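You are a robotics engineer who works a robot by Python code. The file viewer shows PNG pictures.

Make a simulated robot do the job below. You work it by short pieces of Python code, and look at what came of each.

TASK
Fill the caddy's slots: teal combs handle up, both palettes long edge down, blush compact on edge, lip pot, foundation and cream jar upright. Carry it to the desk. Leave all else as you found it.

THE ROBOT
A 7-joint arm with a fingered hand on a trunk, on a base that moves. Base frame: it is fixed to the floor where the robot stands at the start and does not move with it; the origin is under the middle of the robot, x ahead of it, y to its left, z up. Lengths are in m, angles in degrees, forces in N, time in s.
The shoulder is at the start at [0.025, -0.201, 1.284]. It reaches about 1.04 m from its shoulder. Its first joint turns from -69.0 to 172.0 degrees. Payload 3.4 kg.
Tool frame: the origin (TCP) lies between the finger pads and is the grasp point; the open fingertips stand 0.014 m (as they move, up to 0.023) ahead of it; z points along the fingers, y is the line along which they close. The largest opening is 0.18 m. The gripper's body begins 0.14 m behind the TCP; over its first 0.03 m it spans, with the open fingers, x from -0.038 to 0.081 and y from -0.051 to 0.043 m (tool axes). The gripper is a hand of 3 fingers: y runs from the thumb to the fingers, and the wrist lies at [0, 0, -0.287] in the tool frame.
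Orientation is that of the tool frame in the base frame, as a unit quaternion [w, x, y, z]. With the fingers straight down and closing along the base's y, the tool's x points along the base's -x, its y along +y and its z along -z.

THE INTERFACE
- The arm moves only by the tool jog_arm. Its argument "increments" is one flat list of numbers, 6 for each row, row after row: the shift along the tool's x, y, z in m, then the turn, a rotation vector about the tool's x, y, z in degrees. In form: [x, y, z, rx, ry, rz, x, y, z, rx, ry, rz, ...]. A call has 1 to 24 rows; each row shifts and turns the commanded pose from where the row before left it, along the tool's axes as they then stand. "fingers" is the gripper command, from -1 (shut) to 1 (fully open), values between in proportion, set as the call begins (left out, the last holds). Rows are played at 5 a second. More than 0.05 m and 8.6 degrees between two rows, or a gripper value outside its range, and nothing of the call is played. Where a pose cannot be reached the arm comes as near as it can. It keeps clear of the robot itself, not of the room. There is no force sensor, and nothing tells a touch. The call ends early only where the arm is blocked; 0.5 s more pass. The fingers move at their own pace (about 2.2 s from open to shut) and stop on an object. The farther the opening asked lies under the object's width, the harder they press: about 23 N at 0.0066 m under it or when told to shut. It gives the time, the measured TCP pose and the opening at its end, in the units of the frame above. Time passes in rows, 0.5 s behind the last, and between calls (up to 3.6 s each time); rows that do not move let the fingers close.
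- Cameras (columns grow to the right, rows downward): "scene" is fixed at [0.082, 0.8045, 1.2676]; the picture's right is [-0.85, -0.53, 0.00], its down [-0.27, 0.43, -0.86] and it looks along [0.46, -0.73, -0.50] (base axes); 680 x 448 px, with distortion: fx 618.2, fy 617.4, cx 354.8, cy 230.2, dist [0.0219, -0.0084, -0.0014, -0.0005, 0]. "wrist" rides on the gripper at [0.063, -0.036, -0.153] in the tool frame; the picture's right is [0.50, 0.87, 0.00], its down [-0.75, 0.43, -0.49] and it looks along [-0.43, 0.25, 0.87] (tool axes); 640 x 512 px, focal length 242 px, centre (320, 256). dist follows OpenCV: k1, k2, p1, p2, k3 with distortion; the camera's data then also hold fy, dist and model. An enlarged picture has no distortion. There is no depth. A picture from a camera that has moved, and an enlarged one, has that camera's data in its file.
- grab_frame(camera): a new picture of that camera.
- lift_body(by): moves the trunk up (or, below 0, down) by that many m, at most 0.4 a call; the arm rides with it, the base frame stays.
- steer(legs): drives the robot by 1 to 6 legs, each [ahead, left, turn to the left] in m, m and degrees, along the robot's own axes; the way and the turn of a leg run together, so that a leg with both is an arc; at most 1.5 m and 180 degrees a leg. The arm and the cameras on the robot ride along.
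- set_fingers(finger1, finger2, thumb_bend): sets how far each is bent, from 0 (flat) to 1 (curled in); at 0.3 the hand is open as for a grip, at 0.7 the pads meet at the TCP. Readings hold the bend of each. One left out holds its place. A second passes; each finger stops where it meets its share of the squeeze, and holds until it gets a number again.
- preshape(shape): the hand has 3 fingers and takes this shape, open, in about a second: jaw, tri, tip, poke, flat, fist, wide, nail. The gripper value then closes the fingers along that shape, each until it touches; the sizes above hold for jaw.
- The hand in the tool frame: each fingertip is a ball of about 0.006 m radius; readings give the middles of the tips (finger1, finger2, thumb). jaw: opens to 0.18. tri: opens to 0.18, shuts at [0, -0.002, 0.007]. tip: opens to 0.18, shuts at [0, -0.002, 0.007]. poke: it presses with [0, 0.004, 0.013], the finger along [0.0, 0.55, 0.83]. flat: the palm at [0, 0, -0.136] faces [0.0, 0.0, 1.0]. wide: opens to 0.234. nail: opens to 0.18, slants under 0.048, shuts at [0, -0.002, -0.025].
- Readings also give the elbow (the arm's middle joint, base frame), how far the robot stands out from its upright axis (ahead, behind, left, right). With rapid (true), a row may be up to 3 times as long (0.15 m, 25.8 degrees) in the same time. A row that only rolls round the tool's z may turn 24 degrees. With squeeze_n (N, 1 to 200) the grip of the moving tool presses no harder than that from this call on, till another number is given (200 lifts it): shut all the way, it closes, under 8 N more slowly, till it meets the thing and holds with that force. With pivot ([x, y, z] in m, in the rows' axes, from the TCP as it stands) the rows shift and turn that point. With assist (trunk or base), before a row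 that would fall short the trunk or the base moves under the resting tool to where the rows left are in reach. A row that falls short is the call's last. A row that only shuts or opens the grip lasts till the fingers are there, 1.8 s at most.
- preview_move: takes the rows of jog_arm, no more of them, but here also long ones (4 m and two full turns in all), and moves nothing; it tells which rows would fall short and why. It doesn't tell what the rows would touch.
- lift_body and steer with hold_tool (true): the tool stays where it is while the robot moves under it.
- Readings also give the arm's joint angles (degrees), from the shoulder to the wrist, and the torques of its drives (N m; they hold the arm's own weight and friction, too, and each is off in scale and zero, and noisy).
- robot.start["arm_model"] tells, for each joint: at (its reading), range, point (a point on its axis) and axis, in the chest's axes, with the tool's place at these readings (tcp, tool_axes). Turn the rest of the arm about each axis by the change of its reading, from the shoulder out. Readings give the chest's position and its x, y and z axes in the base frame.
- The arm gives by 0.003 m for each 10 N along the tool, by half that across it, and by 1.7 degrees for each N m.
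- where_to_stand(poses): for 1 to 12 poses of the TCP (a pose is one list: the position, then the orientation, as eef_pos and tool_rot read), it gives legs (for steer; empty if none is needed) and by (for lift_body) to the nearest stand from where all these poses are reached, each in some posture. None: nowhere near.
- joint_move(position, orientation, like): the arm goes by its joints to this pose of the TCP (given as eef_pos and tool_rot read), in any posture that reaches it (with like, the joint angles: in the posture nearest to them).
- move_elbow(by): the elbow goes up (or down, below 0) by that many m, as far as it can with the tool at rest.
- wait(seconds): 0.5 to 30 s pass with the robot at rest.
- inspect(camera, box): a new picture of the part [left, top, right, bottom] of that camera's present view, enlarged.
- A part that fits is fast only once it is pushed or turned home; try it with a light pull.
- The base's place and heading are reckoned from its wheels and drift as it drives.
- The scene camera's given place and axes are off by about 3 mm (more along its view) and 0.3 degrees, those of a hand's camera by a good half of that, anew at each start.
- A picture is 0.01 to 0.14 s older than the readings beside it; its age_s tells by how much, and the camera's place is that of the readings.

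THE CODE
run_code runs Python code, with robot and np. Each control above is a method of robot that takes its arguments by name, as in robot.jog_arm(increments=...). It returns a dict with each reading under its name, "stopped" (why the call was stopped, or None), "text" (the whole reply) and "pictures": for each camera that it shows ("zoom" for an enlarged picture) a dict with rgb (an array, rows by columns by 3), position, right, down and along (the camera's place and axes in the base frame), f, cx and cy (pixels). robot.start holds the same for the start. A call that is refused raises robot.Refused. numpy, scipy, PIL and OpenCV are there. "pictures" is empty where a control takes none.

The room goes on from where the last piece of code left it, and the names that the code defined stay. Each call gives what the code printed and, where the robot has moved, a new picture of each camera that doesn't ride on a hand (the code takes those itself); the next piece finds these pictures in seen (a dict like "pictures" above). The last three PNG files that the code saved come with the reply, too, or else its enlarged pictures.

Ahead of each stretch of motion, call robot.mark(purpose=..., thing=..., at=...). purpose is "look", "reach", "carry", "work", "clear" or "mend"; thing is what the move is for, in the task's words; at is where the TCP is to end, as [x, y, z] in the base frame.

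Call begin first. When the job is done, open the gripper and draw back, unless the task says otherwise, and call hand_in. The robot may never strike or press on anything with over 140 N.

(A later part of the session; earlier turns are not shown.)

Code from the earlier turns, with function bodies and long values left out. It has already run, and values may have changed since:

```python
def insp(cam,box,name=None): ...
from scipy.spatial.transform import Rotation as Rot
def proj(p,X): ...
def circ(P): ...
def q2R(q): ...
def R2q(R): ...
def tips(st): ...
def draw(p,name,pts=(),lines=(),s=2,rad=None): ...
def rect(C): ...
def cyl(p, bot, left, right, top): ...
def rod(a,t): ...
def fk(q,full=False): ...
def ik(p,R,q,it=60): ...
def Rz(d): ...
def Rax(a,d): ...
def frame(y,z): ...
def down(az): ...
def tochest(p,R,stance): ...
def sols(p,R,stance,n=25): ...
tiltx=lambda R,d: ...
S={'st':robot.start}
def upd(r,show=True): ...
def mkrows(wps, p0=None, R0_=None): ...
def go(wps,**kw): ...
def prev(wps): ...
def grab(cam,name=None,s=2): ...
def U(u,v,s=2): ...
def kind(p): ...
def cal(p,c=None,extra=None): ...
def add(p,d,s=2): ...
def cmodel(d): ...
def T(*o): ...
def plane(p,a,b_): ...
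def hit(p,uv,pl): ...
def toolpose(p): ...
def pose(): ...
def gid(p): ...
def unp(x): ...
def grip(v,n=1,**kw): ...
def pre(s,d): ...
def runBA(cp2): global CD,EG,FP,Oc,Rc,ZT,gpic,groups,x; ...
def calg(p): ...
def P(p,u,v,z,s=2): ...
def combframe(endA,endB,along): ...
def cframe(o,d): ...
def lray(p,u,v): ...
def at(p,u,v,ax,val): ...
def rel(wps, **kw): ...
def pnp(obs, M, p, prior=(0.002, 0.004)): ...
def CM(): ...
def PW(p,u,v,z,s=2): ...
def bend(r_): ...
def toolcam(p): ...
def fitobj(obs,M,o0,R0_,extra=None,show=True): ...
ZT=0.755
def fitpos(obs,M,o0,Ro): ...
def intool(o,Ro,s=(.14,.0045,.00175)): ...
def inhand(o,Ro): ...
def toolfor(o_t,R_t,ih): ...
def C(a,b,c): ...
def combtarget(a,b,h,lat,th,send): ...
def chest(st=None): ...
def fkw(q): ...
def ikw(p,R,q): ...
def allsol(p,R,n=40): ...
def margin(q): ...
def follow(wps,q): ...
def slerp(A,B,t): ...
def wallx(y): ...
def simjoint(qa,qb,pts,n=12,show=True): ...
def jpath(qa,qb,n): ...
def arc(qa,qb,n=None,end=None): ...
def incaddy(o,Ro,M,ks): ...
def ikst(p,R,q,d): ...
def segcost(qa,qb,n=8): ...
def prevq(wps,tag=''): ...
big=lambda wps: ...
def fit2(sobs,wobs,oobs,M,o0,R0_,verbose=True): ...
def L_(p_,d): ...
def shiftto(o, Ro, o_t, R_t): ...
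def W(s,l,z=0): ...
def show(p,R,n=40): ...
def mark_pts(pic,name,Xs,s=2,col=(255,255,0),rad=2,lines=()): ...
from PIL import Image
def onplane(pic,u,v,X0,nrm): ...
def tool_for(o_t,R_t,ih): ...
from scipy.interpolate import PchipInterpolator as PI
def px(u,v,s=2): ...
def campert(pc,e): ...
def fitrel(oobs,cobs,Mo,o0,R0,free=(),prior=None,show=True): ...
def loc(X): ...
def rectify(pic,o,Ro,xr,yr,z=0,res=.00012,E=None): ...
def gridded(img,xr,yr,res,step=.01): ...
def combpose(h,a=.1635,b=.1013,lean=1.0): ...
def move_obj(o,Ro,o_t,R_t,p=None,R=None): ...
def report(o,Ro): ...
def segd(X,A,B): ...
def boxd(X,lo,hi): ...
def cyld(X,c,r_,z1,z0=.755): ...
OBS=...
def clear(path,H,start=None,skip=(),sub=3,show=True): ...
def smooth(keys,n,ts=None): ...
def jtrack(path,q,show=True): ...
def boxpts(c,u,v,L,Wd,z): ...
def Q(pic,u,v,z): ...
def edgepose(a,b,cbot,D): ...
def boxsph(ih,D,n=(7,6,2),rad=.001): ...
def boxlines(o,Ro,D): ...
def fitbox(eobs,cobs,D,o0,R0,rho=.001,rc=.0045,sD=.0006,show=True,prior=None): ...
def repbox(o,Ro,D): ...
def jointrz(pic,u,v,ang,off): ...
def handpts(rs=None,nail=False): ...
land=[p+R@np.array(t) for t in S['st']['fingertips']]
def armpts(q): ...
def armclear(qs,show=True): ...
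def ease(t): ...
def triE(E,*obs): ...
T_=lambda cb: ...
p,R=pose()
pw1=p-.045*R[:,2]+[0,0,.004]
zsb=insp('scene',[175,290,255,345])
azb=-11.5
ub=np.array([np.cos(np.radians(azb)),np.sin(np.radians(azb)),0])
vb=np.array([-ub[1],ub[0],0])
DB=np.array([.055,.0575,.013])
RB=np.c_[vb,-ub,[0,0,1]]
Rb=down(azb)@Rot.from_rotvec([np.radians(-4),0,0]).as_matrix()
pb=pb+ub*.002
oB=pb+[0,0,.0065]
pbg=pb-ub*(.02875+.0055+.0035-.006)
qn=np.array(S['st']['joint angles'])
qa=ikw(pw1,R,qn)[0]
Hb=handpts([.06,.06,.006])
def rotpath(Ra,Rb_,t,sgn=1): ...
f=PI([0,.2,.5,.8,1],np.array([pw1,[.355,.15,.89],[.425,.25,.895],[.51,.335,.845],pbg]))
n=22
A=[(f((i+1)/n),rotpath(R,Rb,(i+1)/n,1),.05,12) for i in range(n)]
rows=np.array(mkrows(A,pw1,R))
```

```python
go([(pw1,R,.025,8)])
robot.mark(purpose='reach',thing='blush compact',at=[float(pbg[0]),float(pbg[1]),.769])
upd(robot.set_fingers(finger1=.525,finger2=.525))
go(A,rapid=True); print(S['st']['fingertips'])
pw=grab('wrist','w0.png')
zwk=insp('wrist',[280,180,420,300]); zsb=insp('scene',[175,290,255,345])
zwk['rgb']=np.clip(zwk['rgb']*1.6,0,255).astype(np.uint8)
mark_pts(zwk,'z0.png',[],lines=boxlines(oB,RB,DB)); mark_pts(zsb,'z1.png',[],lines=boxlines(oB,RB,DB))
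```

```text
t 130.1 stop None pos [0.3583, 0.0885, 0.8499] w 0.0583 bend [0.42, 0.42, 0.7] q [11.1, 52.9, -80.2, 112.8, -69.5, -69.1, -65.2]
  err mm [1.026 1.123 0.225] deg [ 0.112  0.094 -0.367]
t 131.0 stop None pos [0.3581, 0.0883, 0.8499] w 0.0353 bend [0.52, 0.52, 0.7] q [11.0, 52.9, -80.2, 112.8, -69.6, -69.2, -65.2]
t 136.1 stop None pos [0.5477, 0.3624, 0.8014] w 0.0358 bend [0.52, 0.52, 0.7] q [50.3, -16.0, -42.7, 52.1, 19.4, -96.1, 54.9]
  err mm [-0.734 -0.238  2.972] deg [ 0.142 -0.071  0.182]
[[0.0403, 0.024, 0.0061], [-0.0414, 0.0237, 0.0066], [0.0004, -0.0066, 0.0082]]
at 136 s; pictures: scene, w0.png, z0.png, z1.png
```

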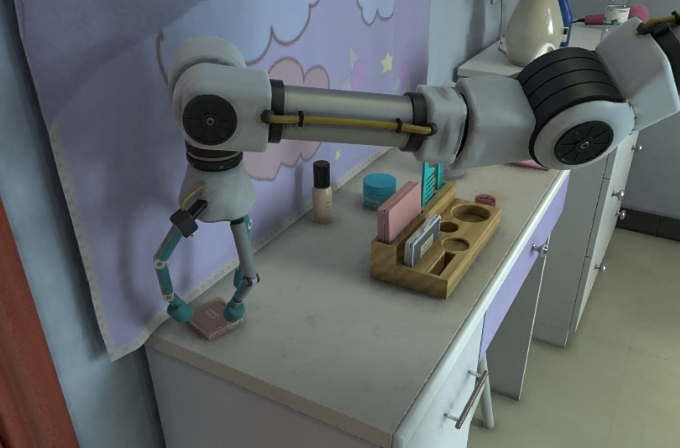

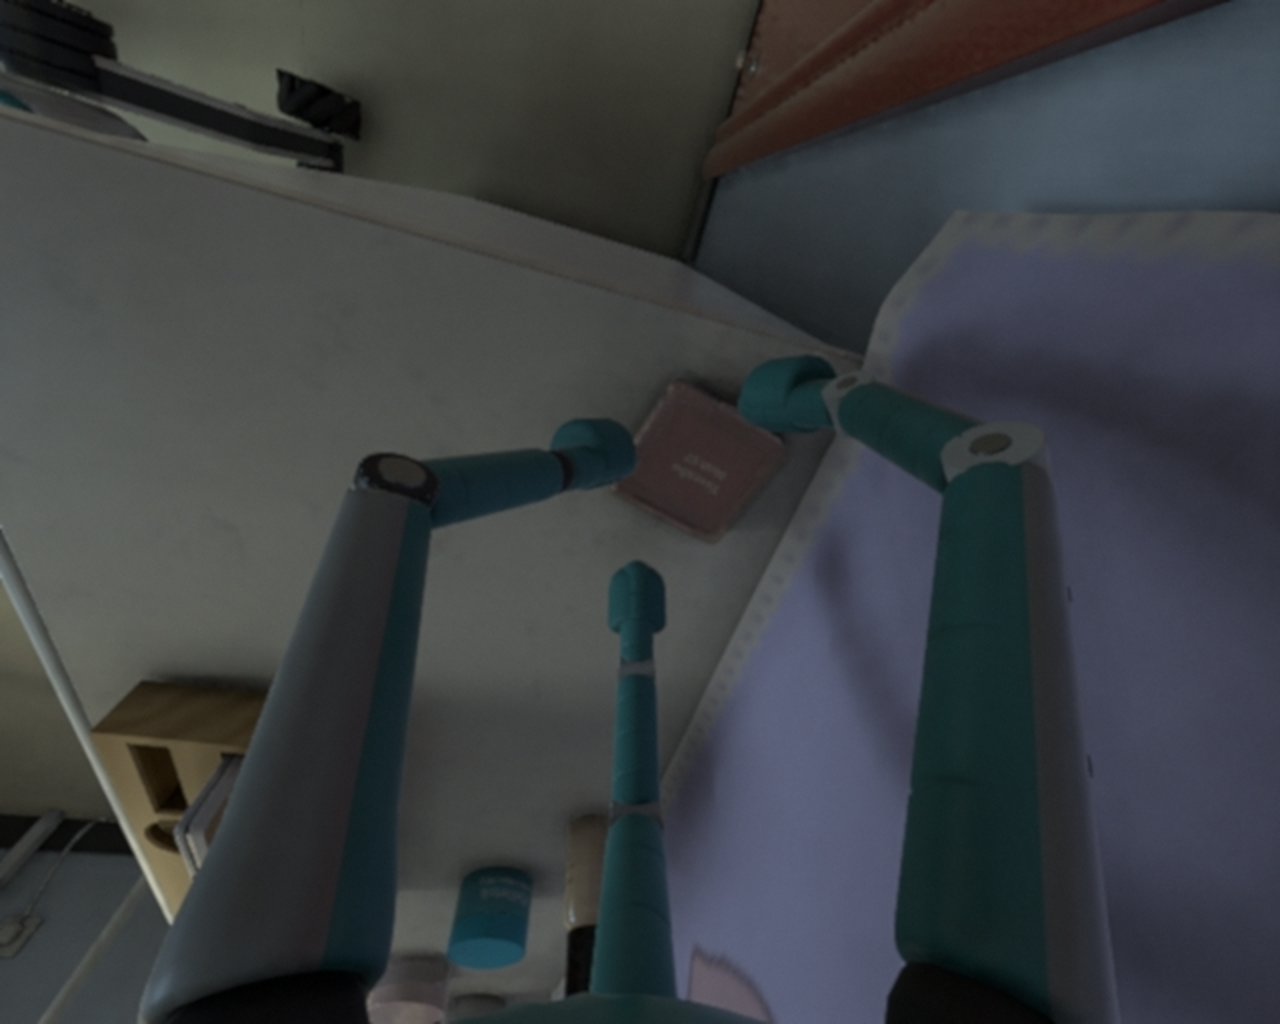

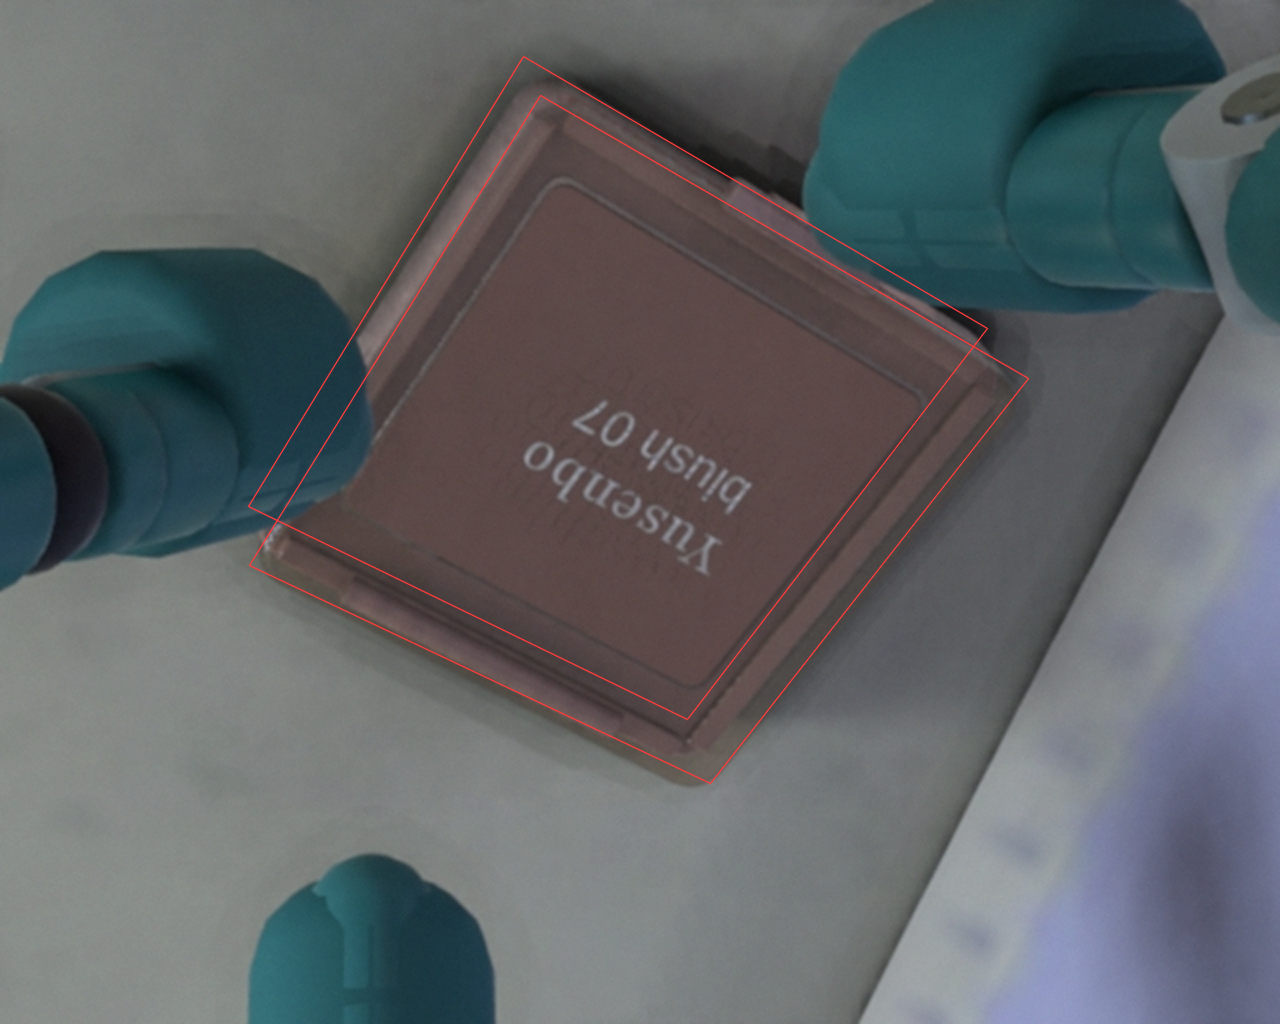

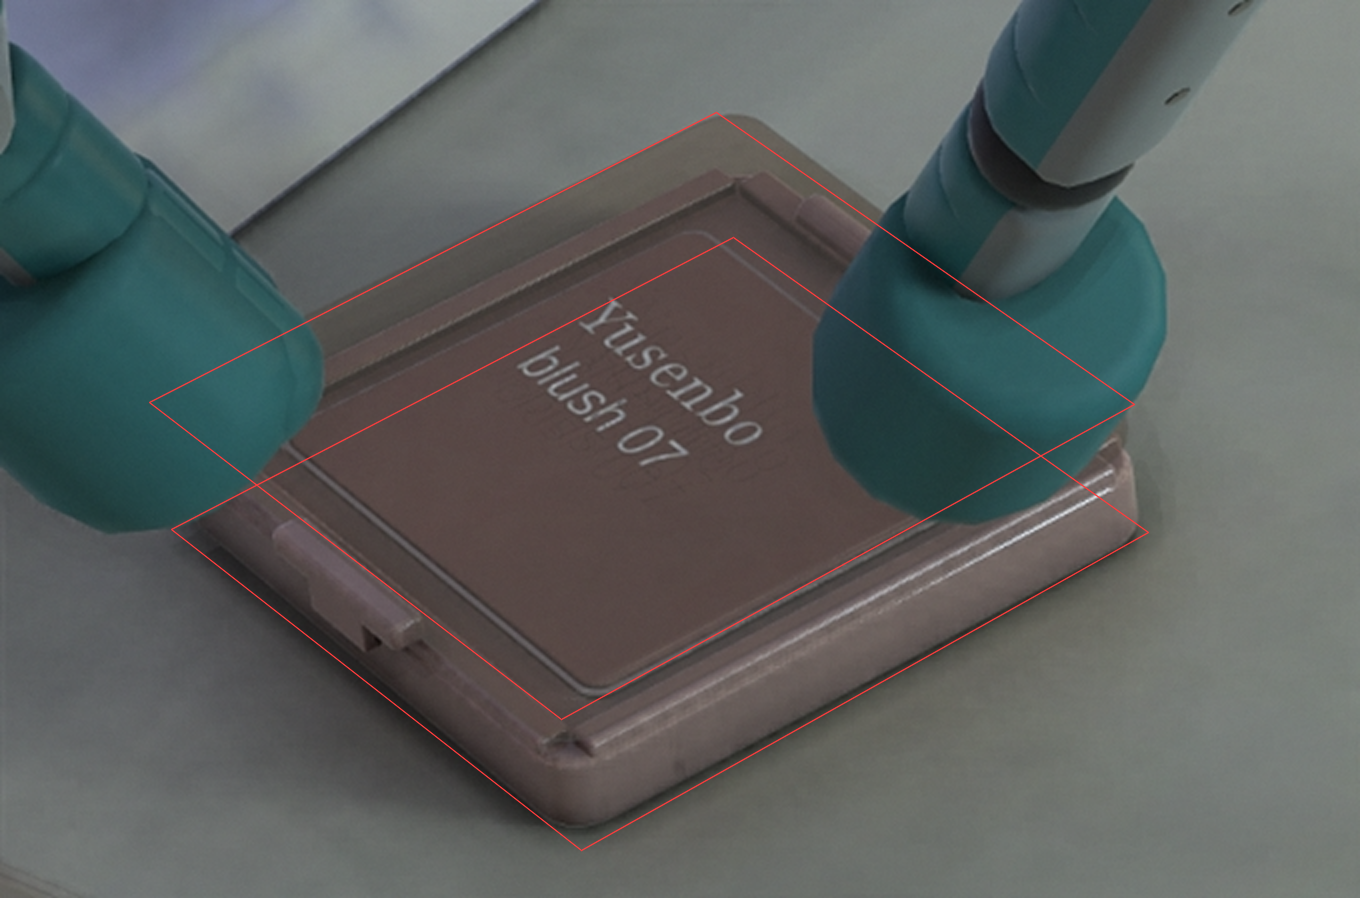

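```python
pb=pb-vb*.0012; oB=pb+[0,0,.0065]; DB=np.array([.0575,.0575,.013])
Rb2=down(azb)@Rot.from_rotvec([np.radians(-2),0,0]).as_matrix()
tg=pb-ub*.0315; tg[2]=.7692
t1=tg.copy(); t1[2]=.784
go([(t1,Rb2,.009,2),(tg,Rb2,.005,2)])
def look_b():
    global zwk,zsb,p,R,land
    zwk=insp('wrist',[280,165,440,310]); zsb=insp('scene',[160,280,270,355])
    p,R=pose(); land=[p+R@np.array(t) for t in S['st']['fingertips']]
    zwk['rgb']=np.clip(zwk['rgb']*1.6,0,255).astype(np.uint8)
    mark_pts(zwk,'z0.png',land,lines=boxlines(oB,RB,DB)[:1]); mark_pts(zsb,'z1.png',land,lines=boxlines(oB,RB,DB)[:1])
    print([(round((l-pb)@ub*1000,1),round((l-pb)@vb*1000,1),round(l[2],4)) for l in land])
look_b()
```

```text
t 137.7 stop None pos [0.5506, 0.3614, 0.7689] w 0.0351 bend [0.52, 0.52, 0.7] q [52.3, -17.7, -43.1, 42.2, 21.4, -90.3, 53.1]
  err mm [ 0.878 -0.045 -1.221] deg [-0.013 -0.007  0.059]
[(np.float64(-6.5), np.float64(40.5), np.float64(0.7627)), (np.float64(-6.7), np.float64(-41.2), np.float64(0.7622)), (np.float64(-35.7), np.float64(-0.2), np.float64(0.7609))]
at 138 s; pictures: scene, z0.png, z1.png
```

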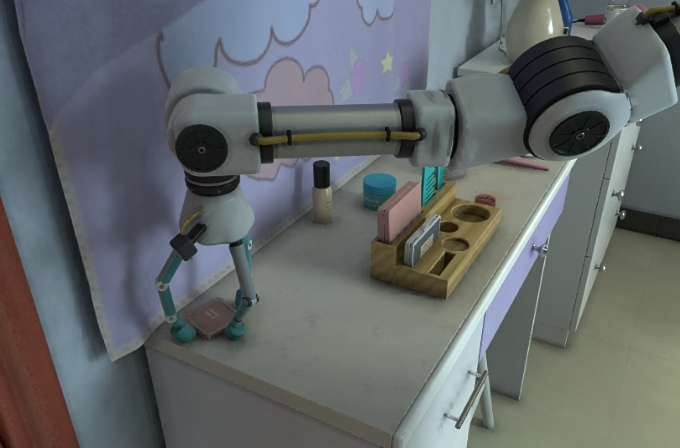

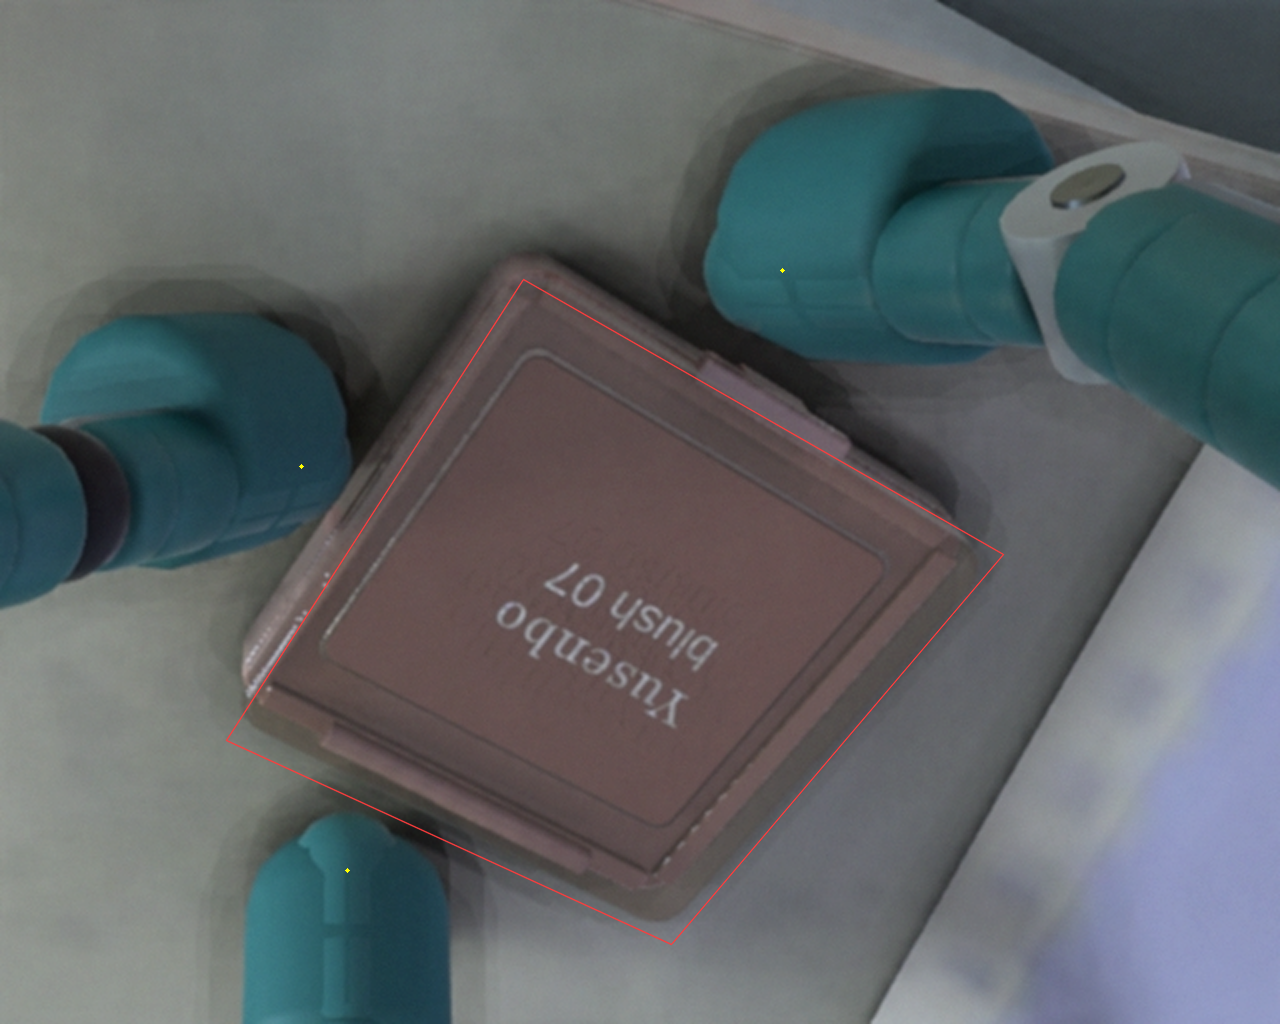

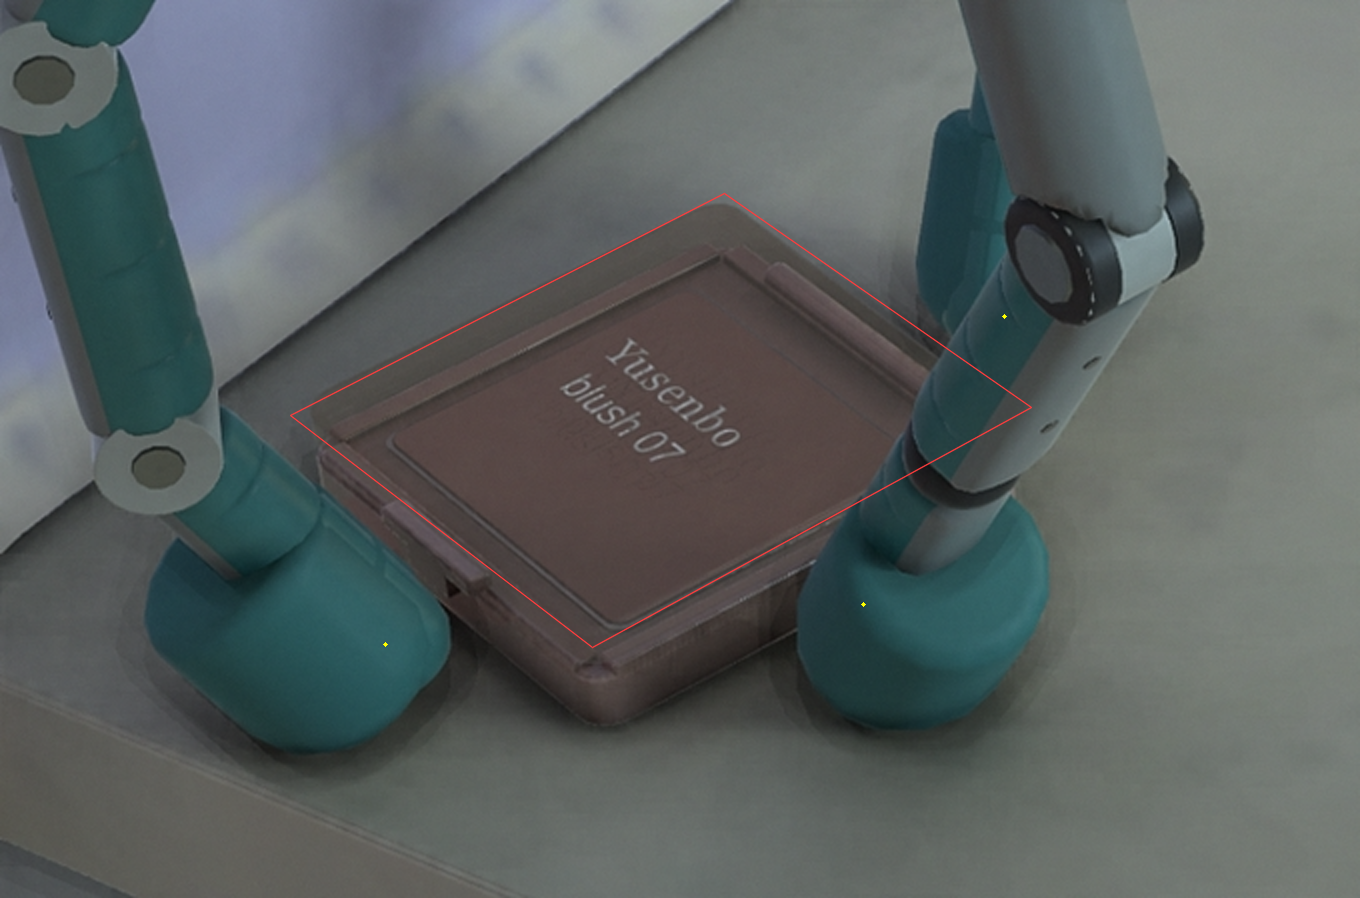

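```python
upd(robot.set_fingers(finger1=.585,finger2=.585,thumb_bend=.722)); print(S['st']['fingertips'])
look_b()
```

```text
t 139.1 stop None pos [0.5509, 0.3616, 0.7684] w 0.0224 bend [0.57, 0.56, 0.74] q [52.3, -17.7, -43.1, 42.1, 21.4, -90.2, 53.1]
[[0.0313, 0.0182, 0.0081], [-0.0341, 0.0159, 0.0085], [0.0006, -0.0009, 0.0038]]
[(np.float64(-12.1), np.float64(31.7), np.float64(0.7601)), (np.float64(-14.2), np.float64(-33.7), np.float64(0.7597)), (np.float64(-31.3), np.float64(1.0), np.float64(0.7637))]
at 139 s; pictures: scene, z0.png, z1.png
```

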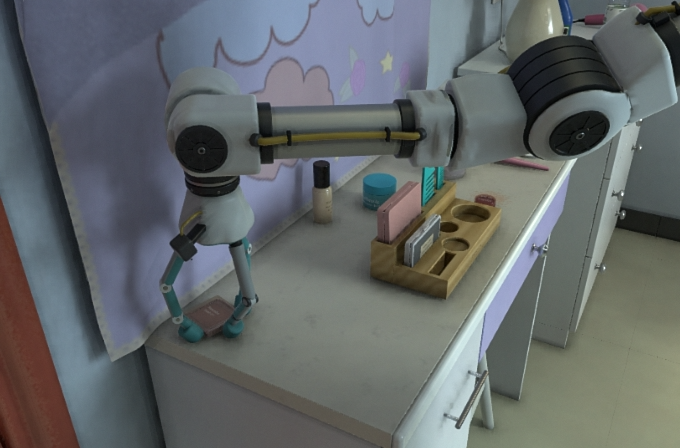

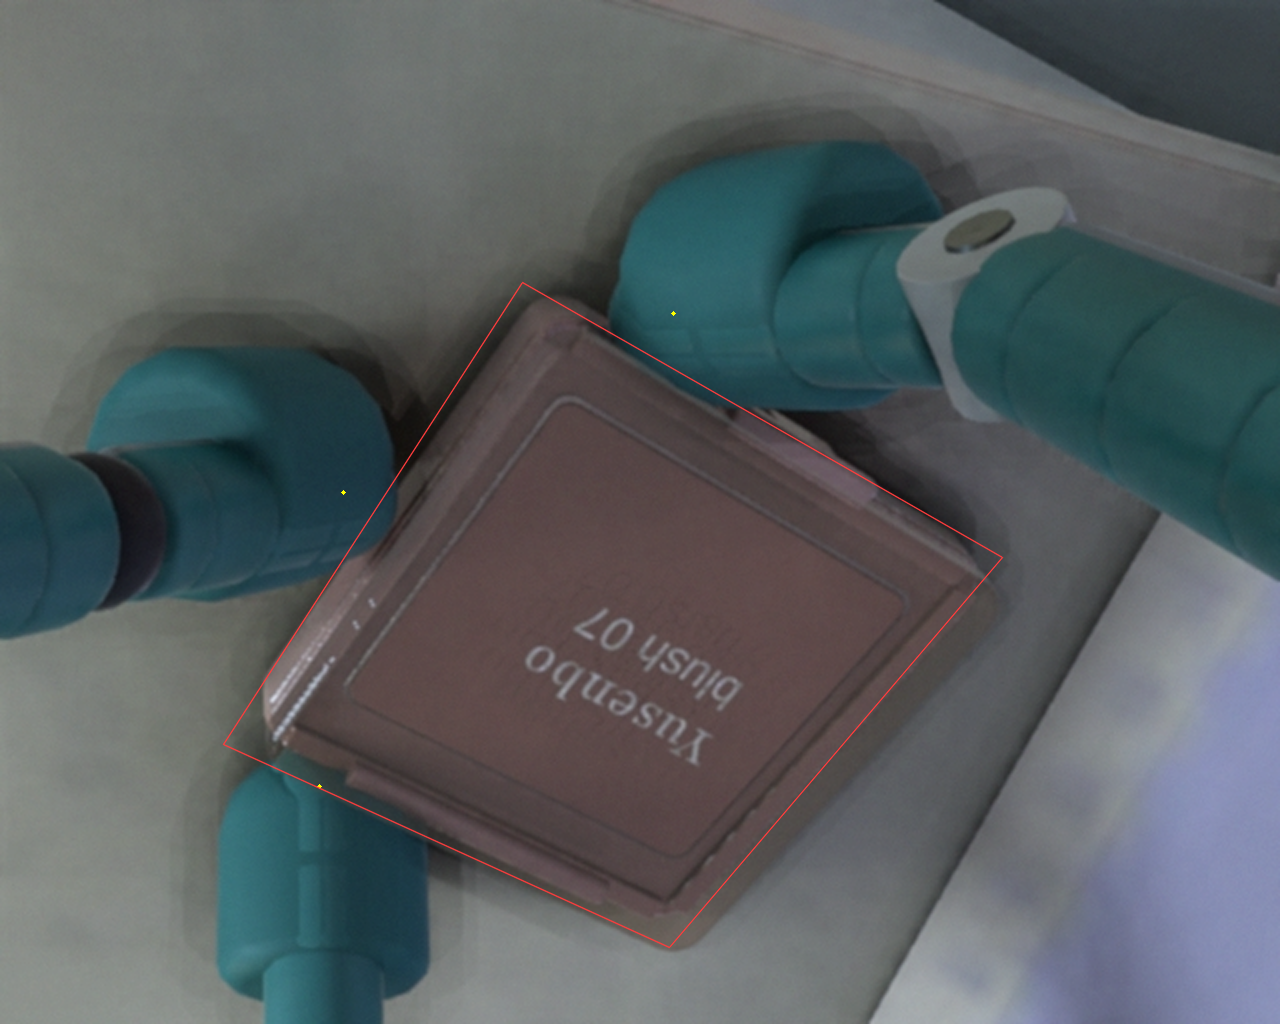

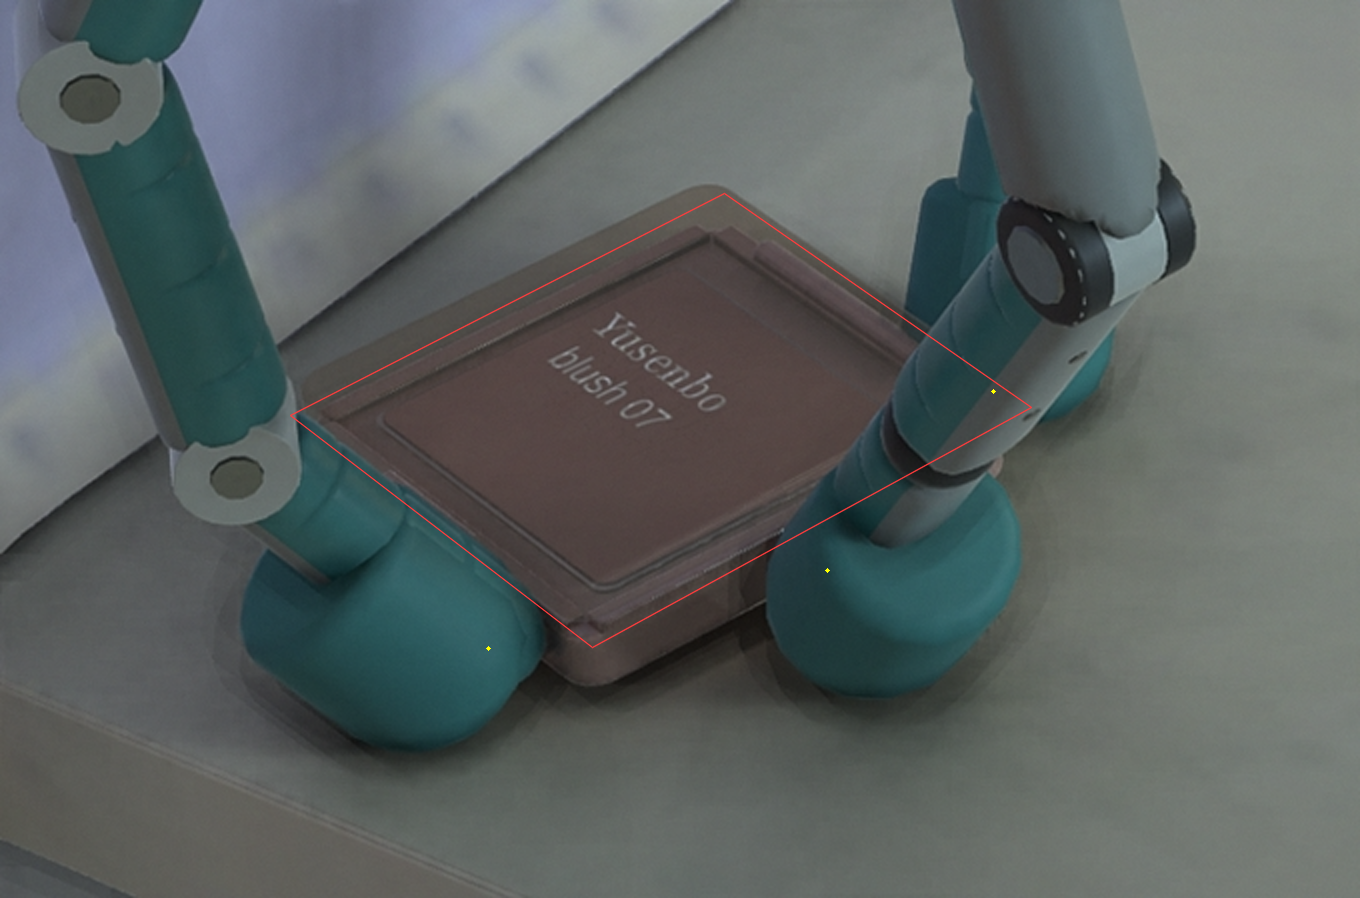

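```python
robot.mark(purpose='carry',thing='blush compact',at=[.362,.11,.825])
p,R=pose(); p1=p+[-.003,0,.03]
go([(p+[0,0,.008],R,.008,8),(p1,R,.012,8)])
print(S['st']['fingertips'])
p,R=pose()
zwk=insp('wrist',[280,165,440,310]); zsb=insp('scene',[160,260,270,335])
zwk['rgb']=np.clip(zwk['rgb']*1.6,0,255).astype(np.uint8)
mark_pts(zwk,'z0.png',[]); mark_pts(zsb,'z1.png',[])
```

```text
t 140.3 stop None pos [0.5481, 0.3611, 0.7961] w 0.0174 bend [0.59, 0.54, 0.73] q [52.3, -15.5, -44.9, 49.1, 23.9, -95.2, 55.4]
  err mm [-0.19   0.612 -0.888] deg [0.038 0.083 0.024]
[[0.026, 0.0181, 0.0076], [-0.0385, 0.0182, 0.0071], [0.0003, -0.0011, 0.0051]]
at 140 s; pictures: scene, z0.png, z1.png
```

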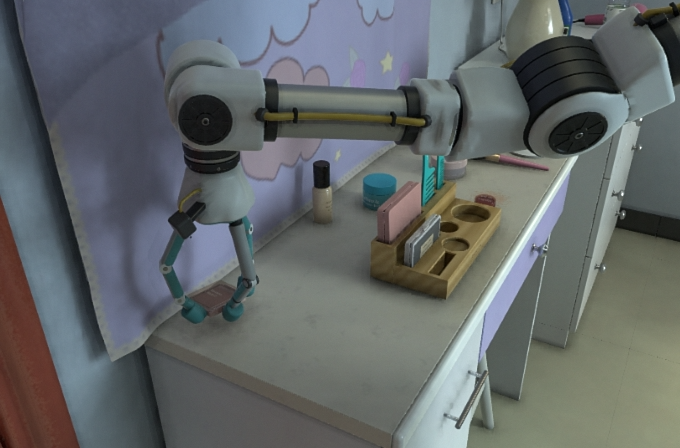

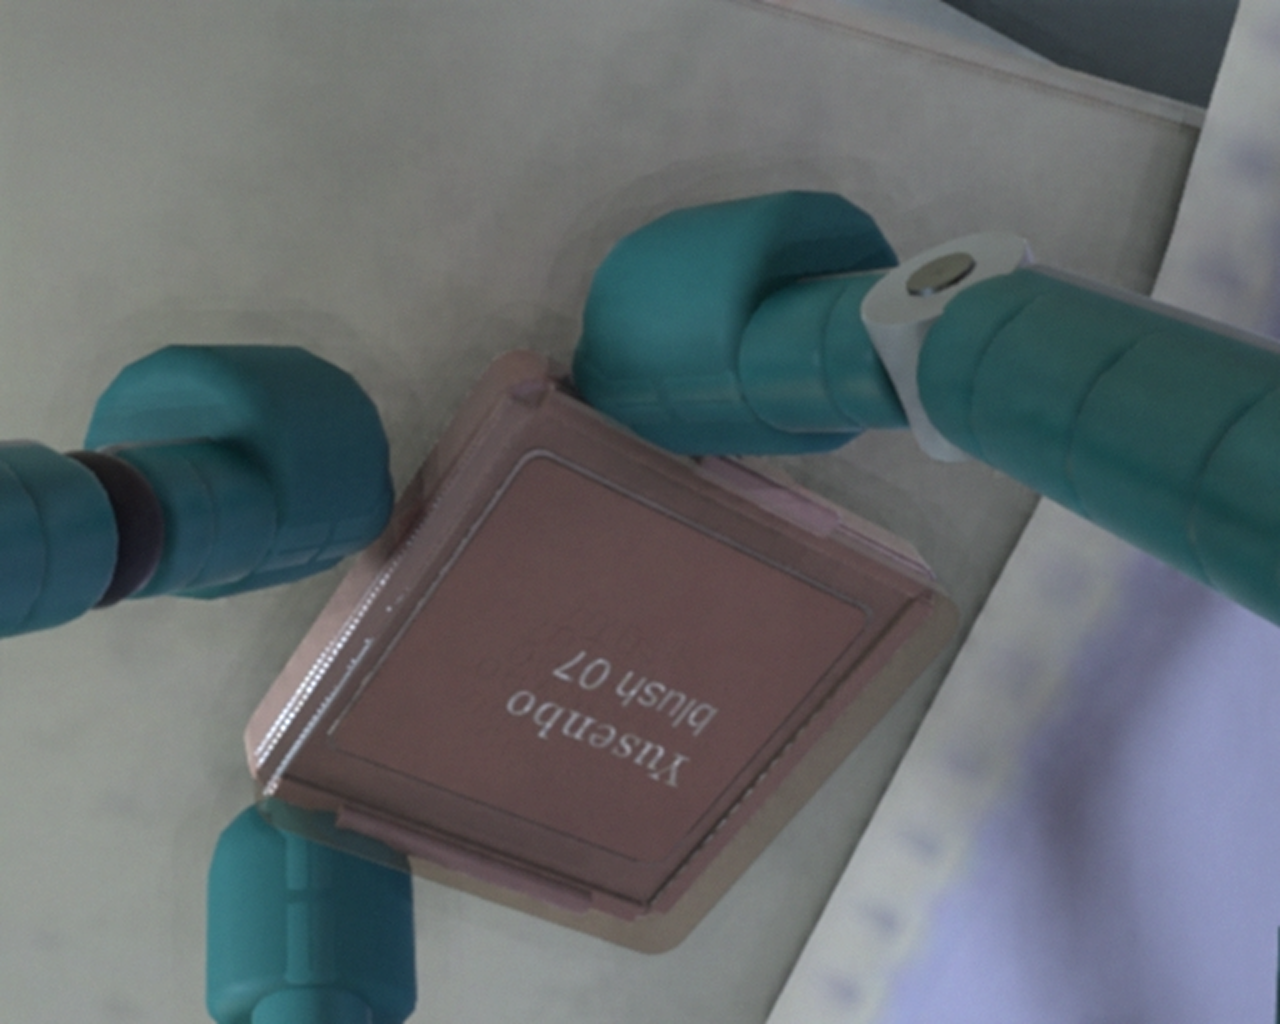

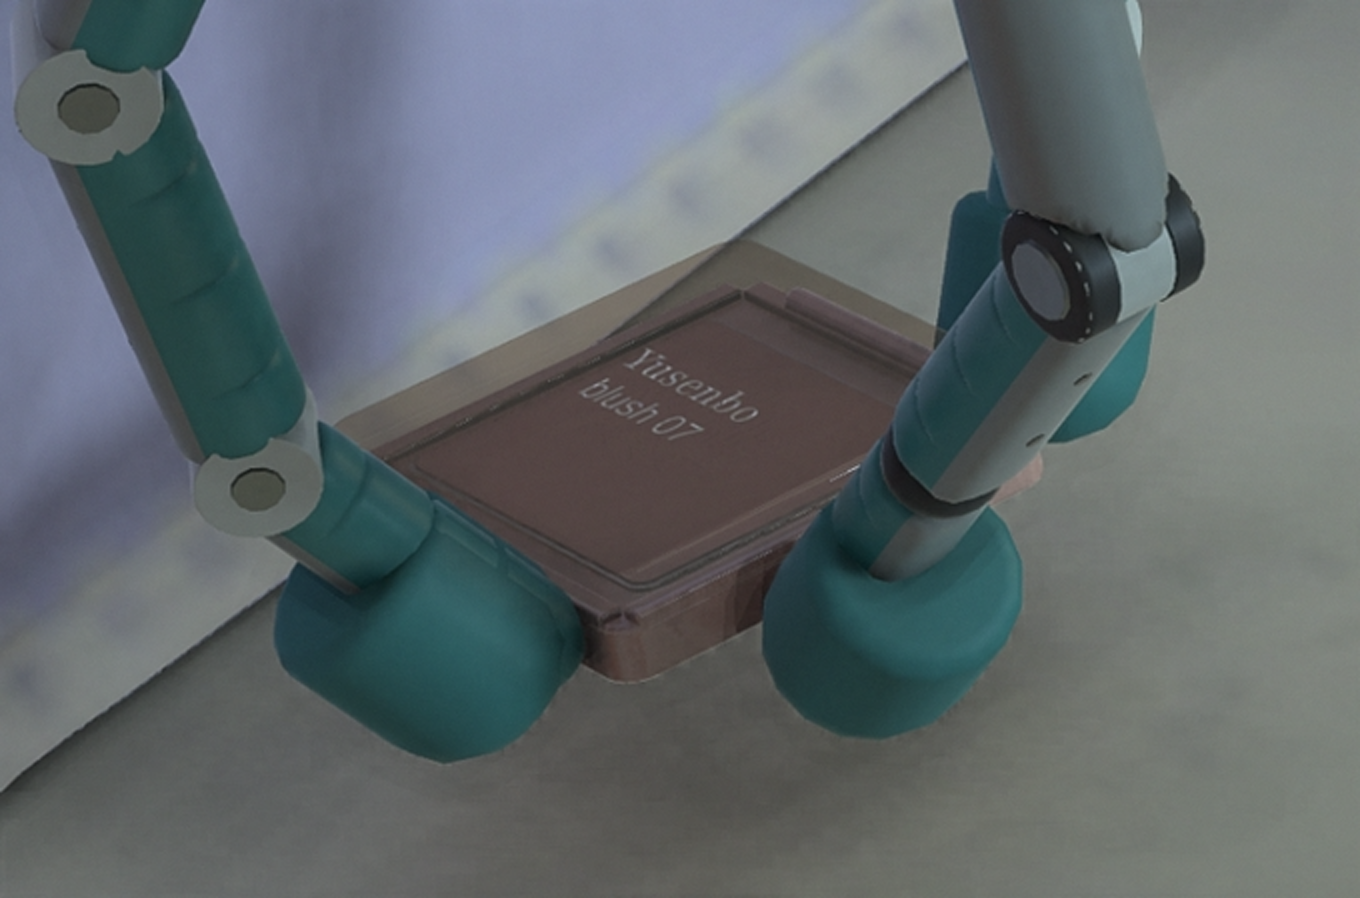

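```python
eob=[(zsb,[('y-z+','s',[(360,410),(715,247)]),('x-z+','s',[(770,250),(930,325)]),('y+z-','s',[(660,677),(755,628),(1020,492)])]),
     (zwk,[('y-z+','s',[(945,655),(690,940)]),('x-z+','s',[(420,877),(630,948)]),('y+z-','s',[(490,372),(420,468),(350,572),(255,720)]),('x+z-','s',[(850,503),(915,550)])])]
oF,RF,DF,E=fitbox(eob,[],np.array([.0565,.0565,.013]),oB+[0,-.005,.03],RB,rc=.0035,sD=.001)
ihB=(R.T@(oF-p),R.T@RF); print(ihB, np.degrees(Rot.from_matrix(ihB[1]@np.diag([1,-1,-1])).as_rotvec()))
print([np.round(RF.T@(p+R@np.array(t)-oF)*1000,1) for t in S['st']['fingertips']])
mark_pts(zwk,'z0.png',[],lines=boxlines(oF,RF,DF)); mark_pts(zsb,'z1.png',[],lines=boxlines(oF,RF,DF))
```

```text
s y-z+ s [np.float64(0.11), np.float64(-0.13)]
s x-z+ s [np.float64(-0.09), np.float64(0.11)]
s y+z- s [np.float64(0.11), np.float64(0.03), np.float64(-0.14)]
w y-z+ s [np.float64(0.03), np.float64(0.08)]
w x-z+ s [np.float64(0.11), np.float64(-0.22)]
w y+z- s [np.float64(-0.24), np.float64(0.22), np.float64(0.24), np.float64(-0.15)]
w x+z- s [np.float64(0.58), np.float64(-0.67)]
D [55.616 57.282 13.051] sd pos [1.485 1.481 1.759] sd rot [0.625 0.983 0.692]
(array([-0.006,  0.034,  0.007]), array([[ 1.   ,  0.006, -0.02 ],
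       [ 0.01 , -0.984,  0.178],
       [-0.019, -0.178, -0.984]])) [10.234  1.126  0.453]
[array([32.2, 15.9, -4.4]), array([-32.3,  15.5,  -2.6]), array([ 6.4, 35.1, -4.8])]
at 140 s; pictures: z0.png, z1.png
```

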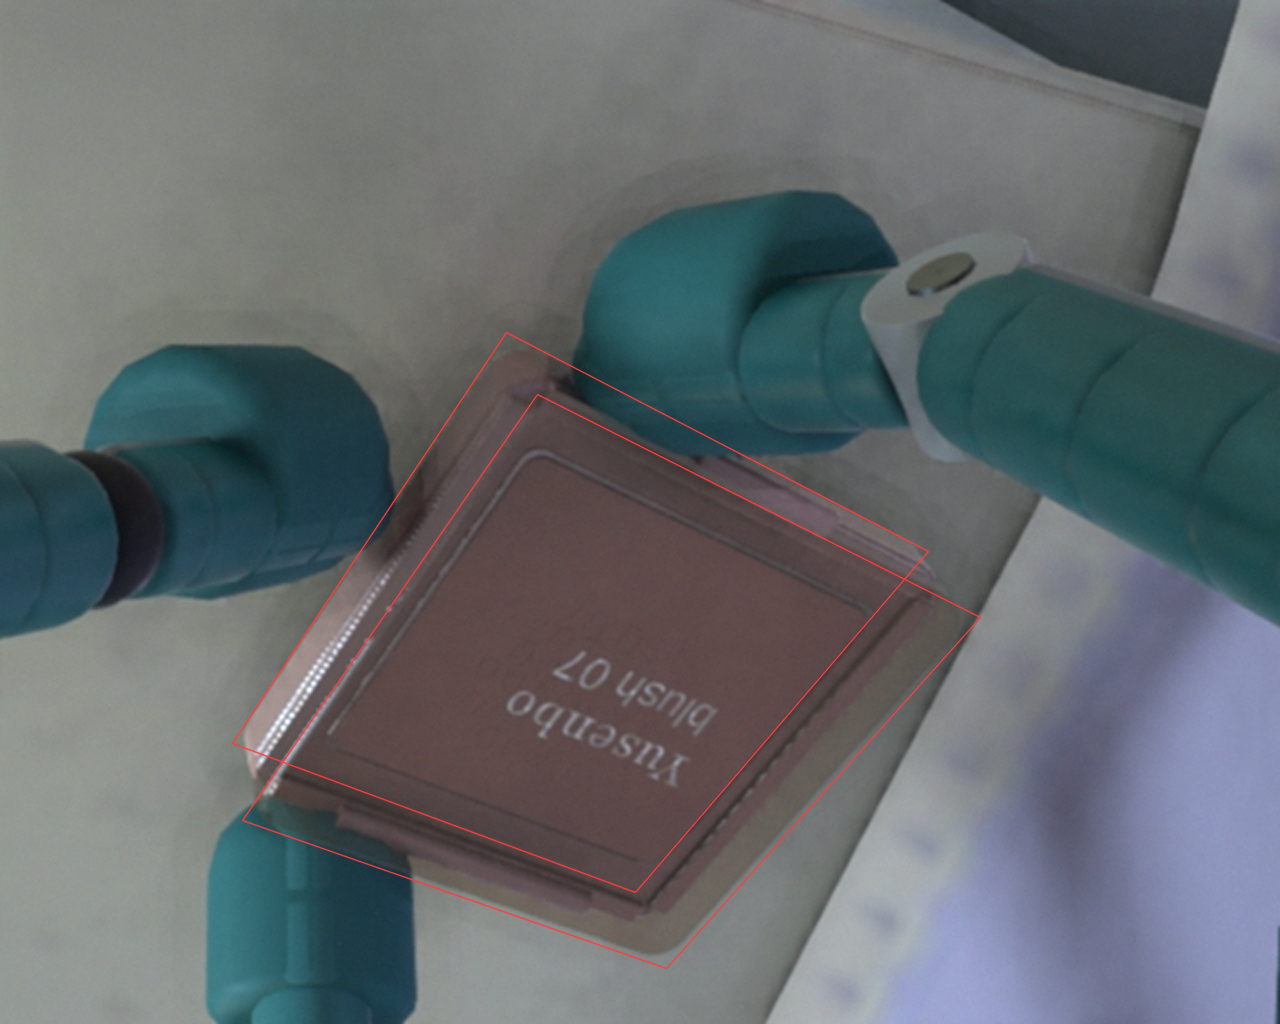

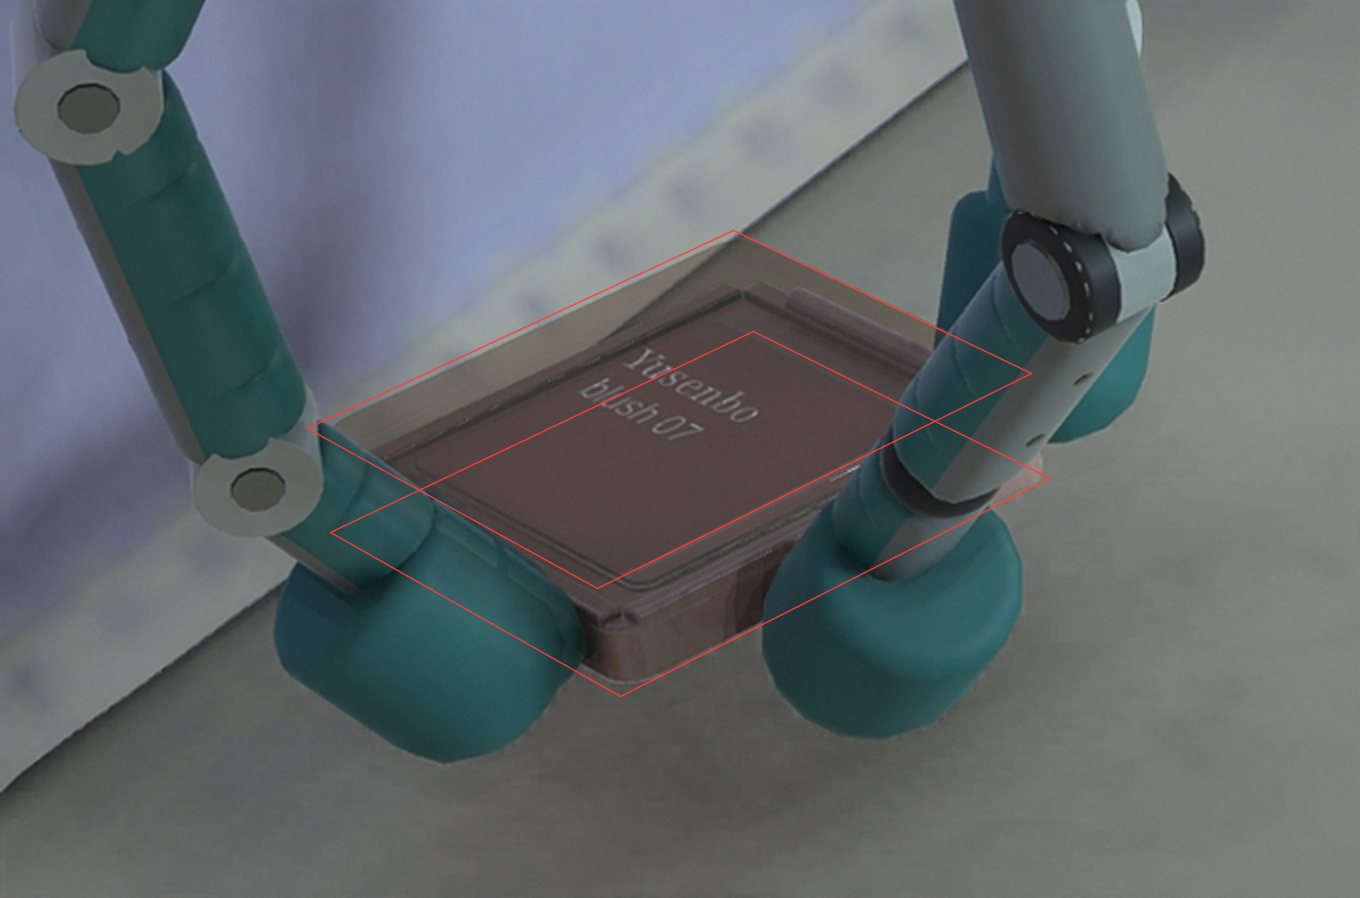

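```python
upd(robot.wait(seconds=1.0)); print(S['st']['fingertips'])
zwk2=insp('wrist',[280,165,440,310]); zsb2=insp('scene',[160,260,270,335])
zwk2['rgb']=np.clip(zwk2['rgb']*1.6,0,255).astype(np.uint8)
Image.fromarray(np.dstack([zwk['rgb'][...,0],zwk2['rgb'][...,0],zwk2['rgb'][...,0]])).resize((1280,1024)).save('z0.png')
mark_pts(zsb2,'z1.png',[],lines=boxlines(oF,RF,DF))
```

```text
t 141.3 stop None pos [0.5482, 0.3609, 0.7962] w 0.0174 bend [0.59, 0.54, 0.73] q [52.3, -15.5, -44.9, 49.1, 24.0, -95.2, 55.4]
[[0.026, 0.0181, 0.0076], [-0.0385, 0.0182, 0.0071], [0.0003, -0.0011, 0.0051]]
at 141 s; pictures: scene, z0.png, z1.png
```

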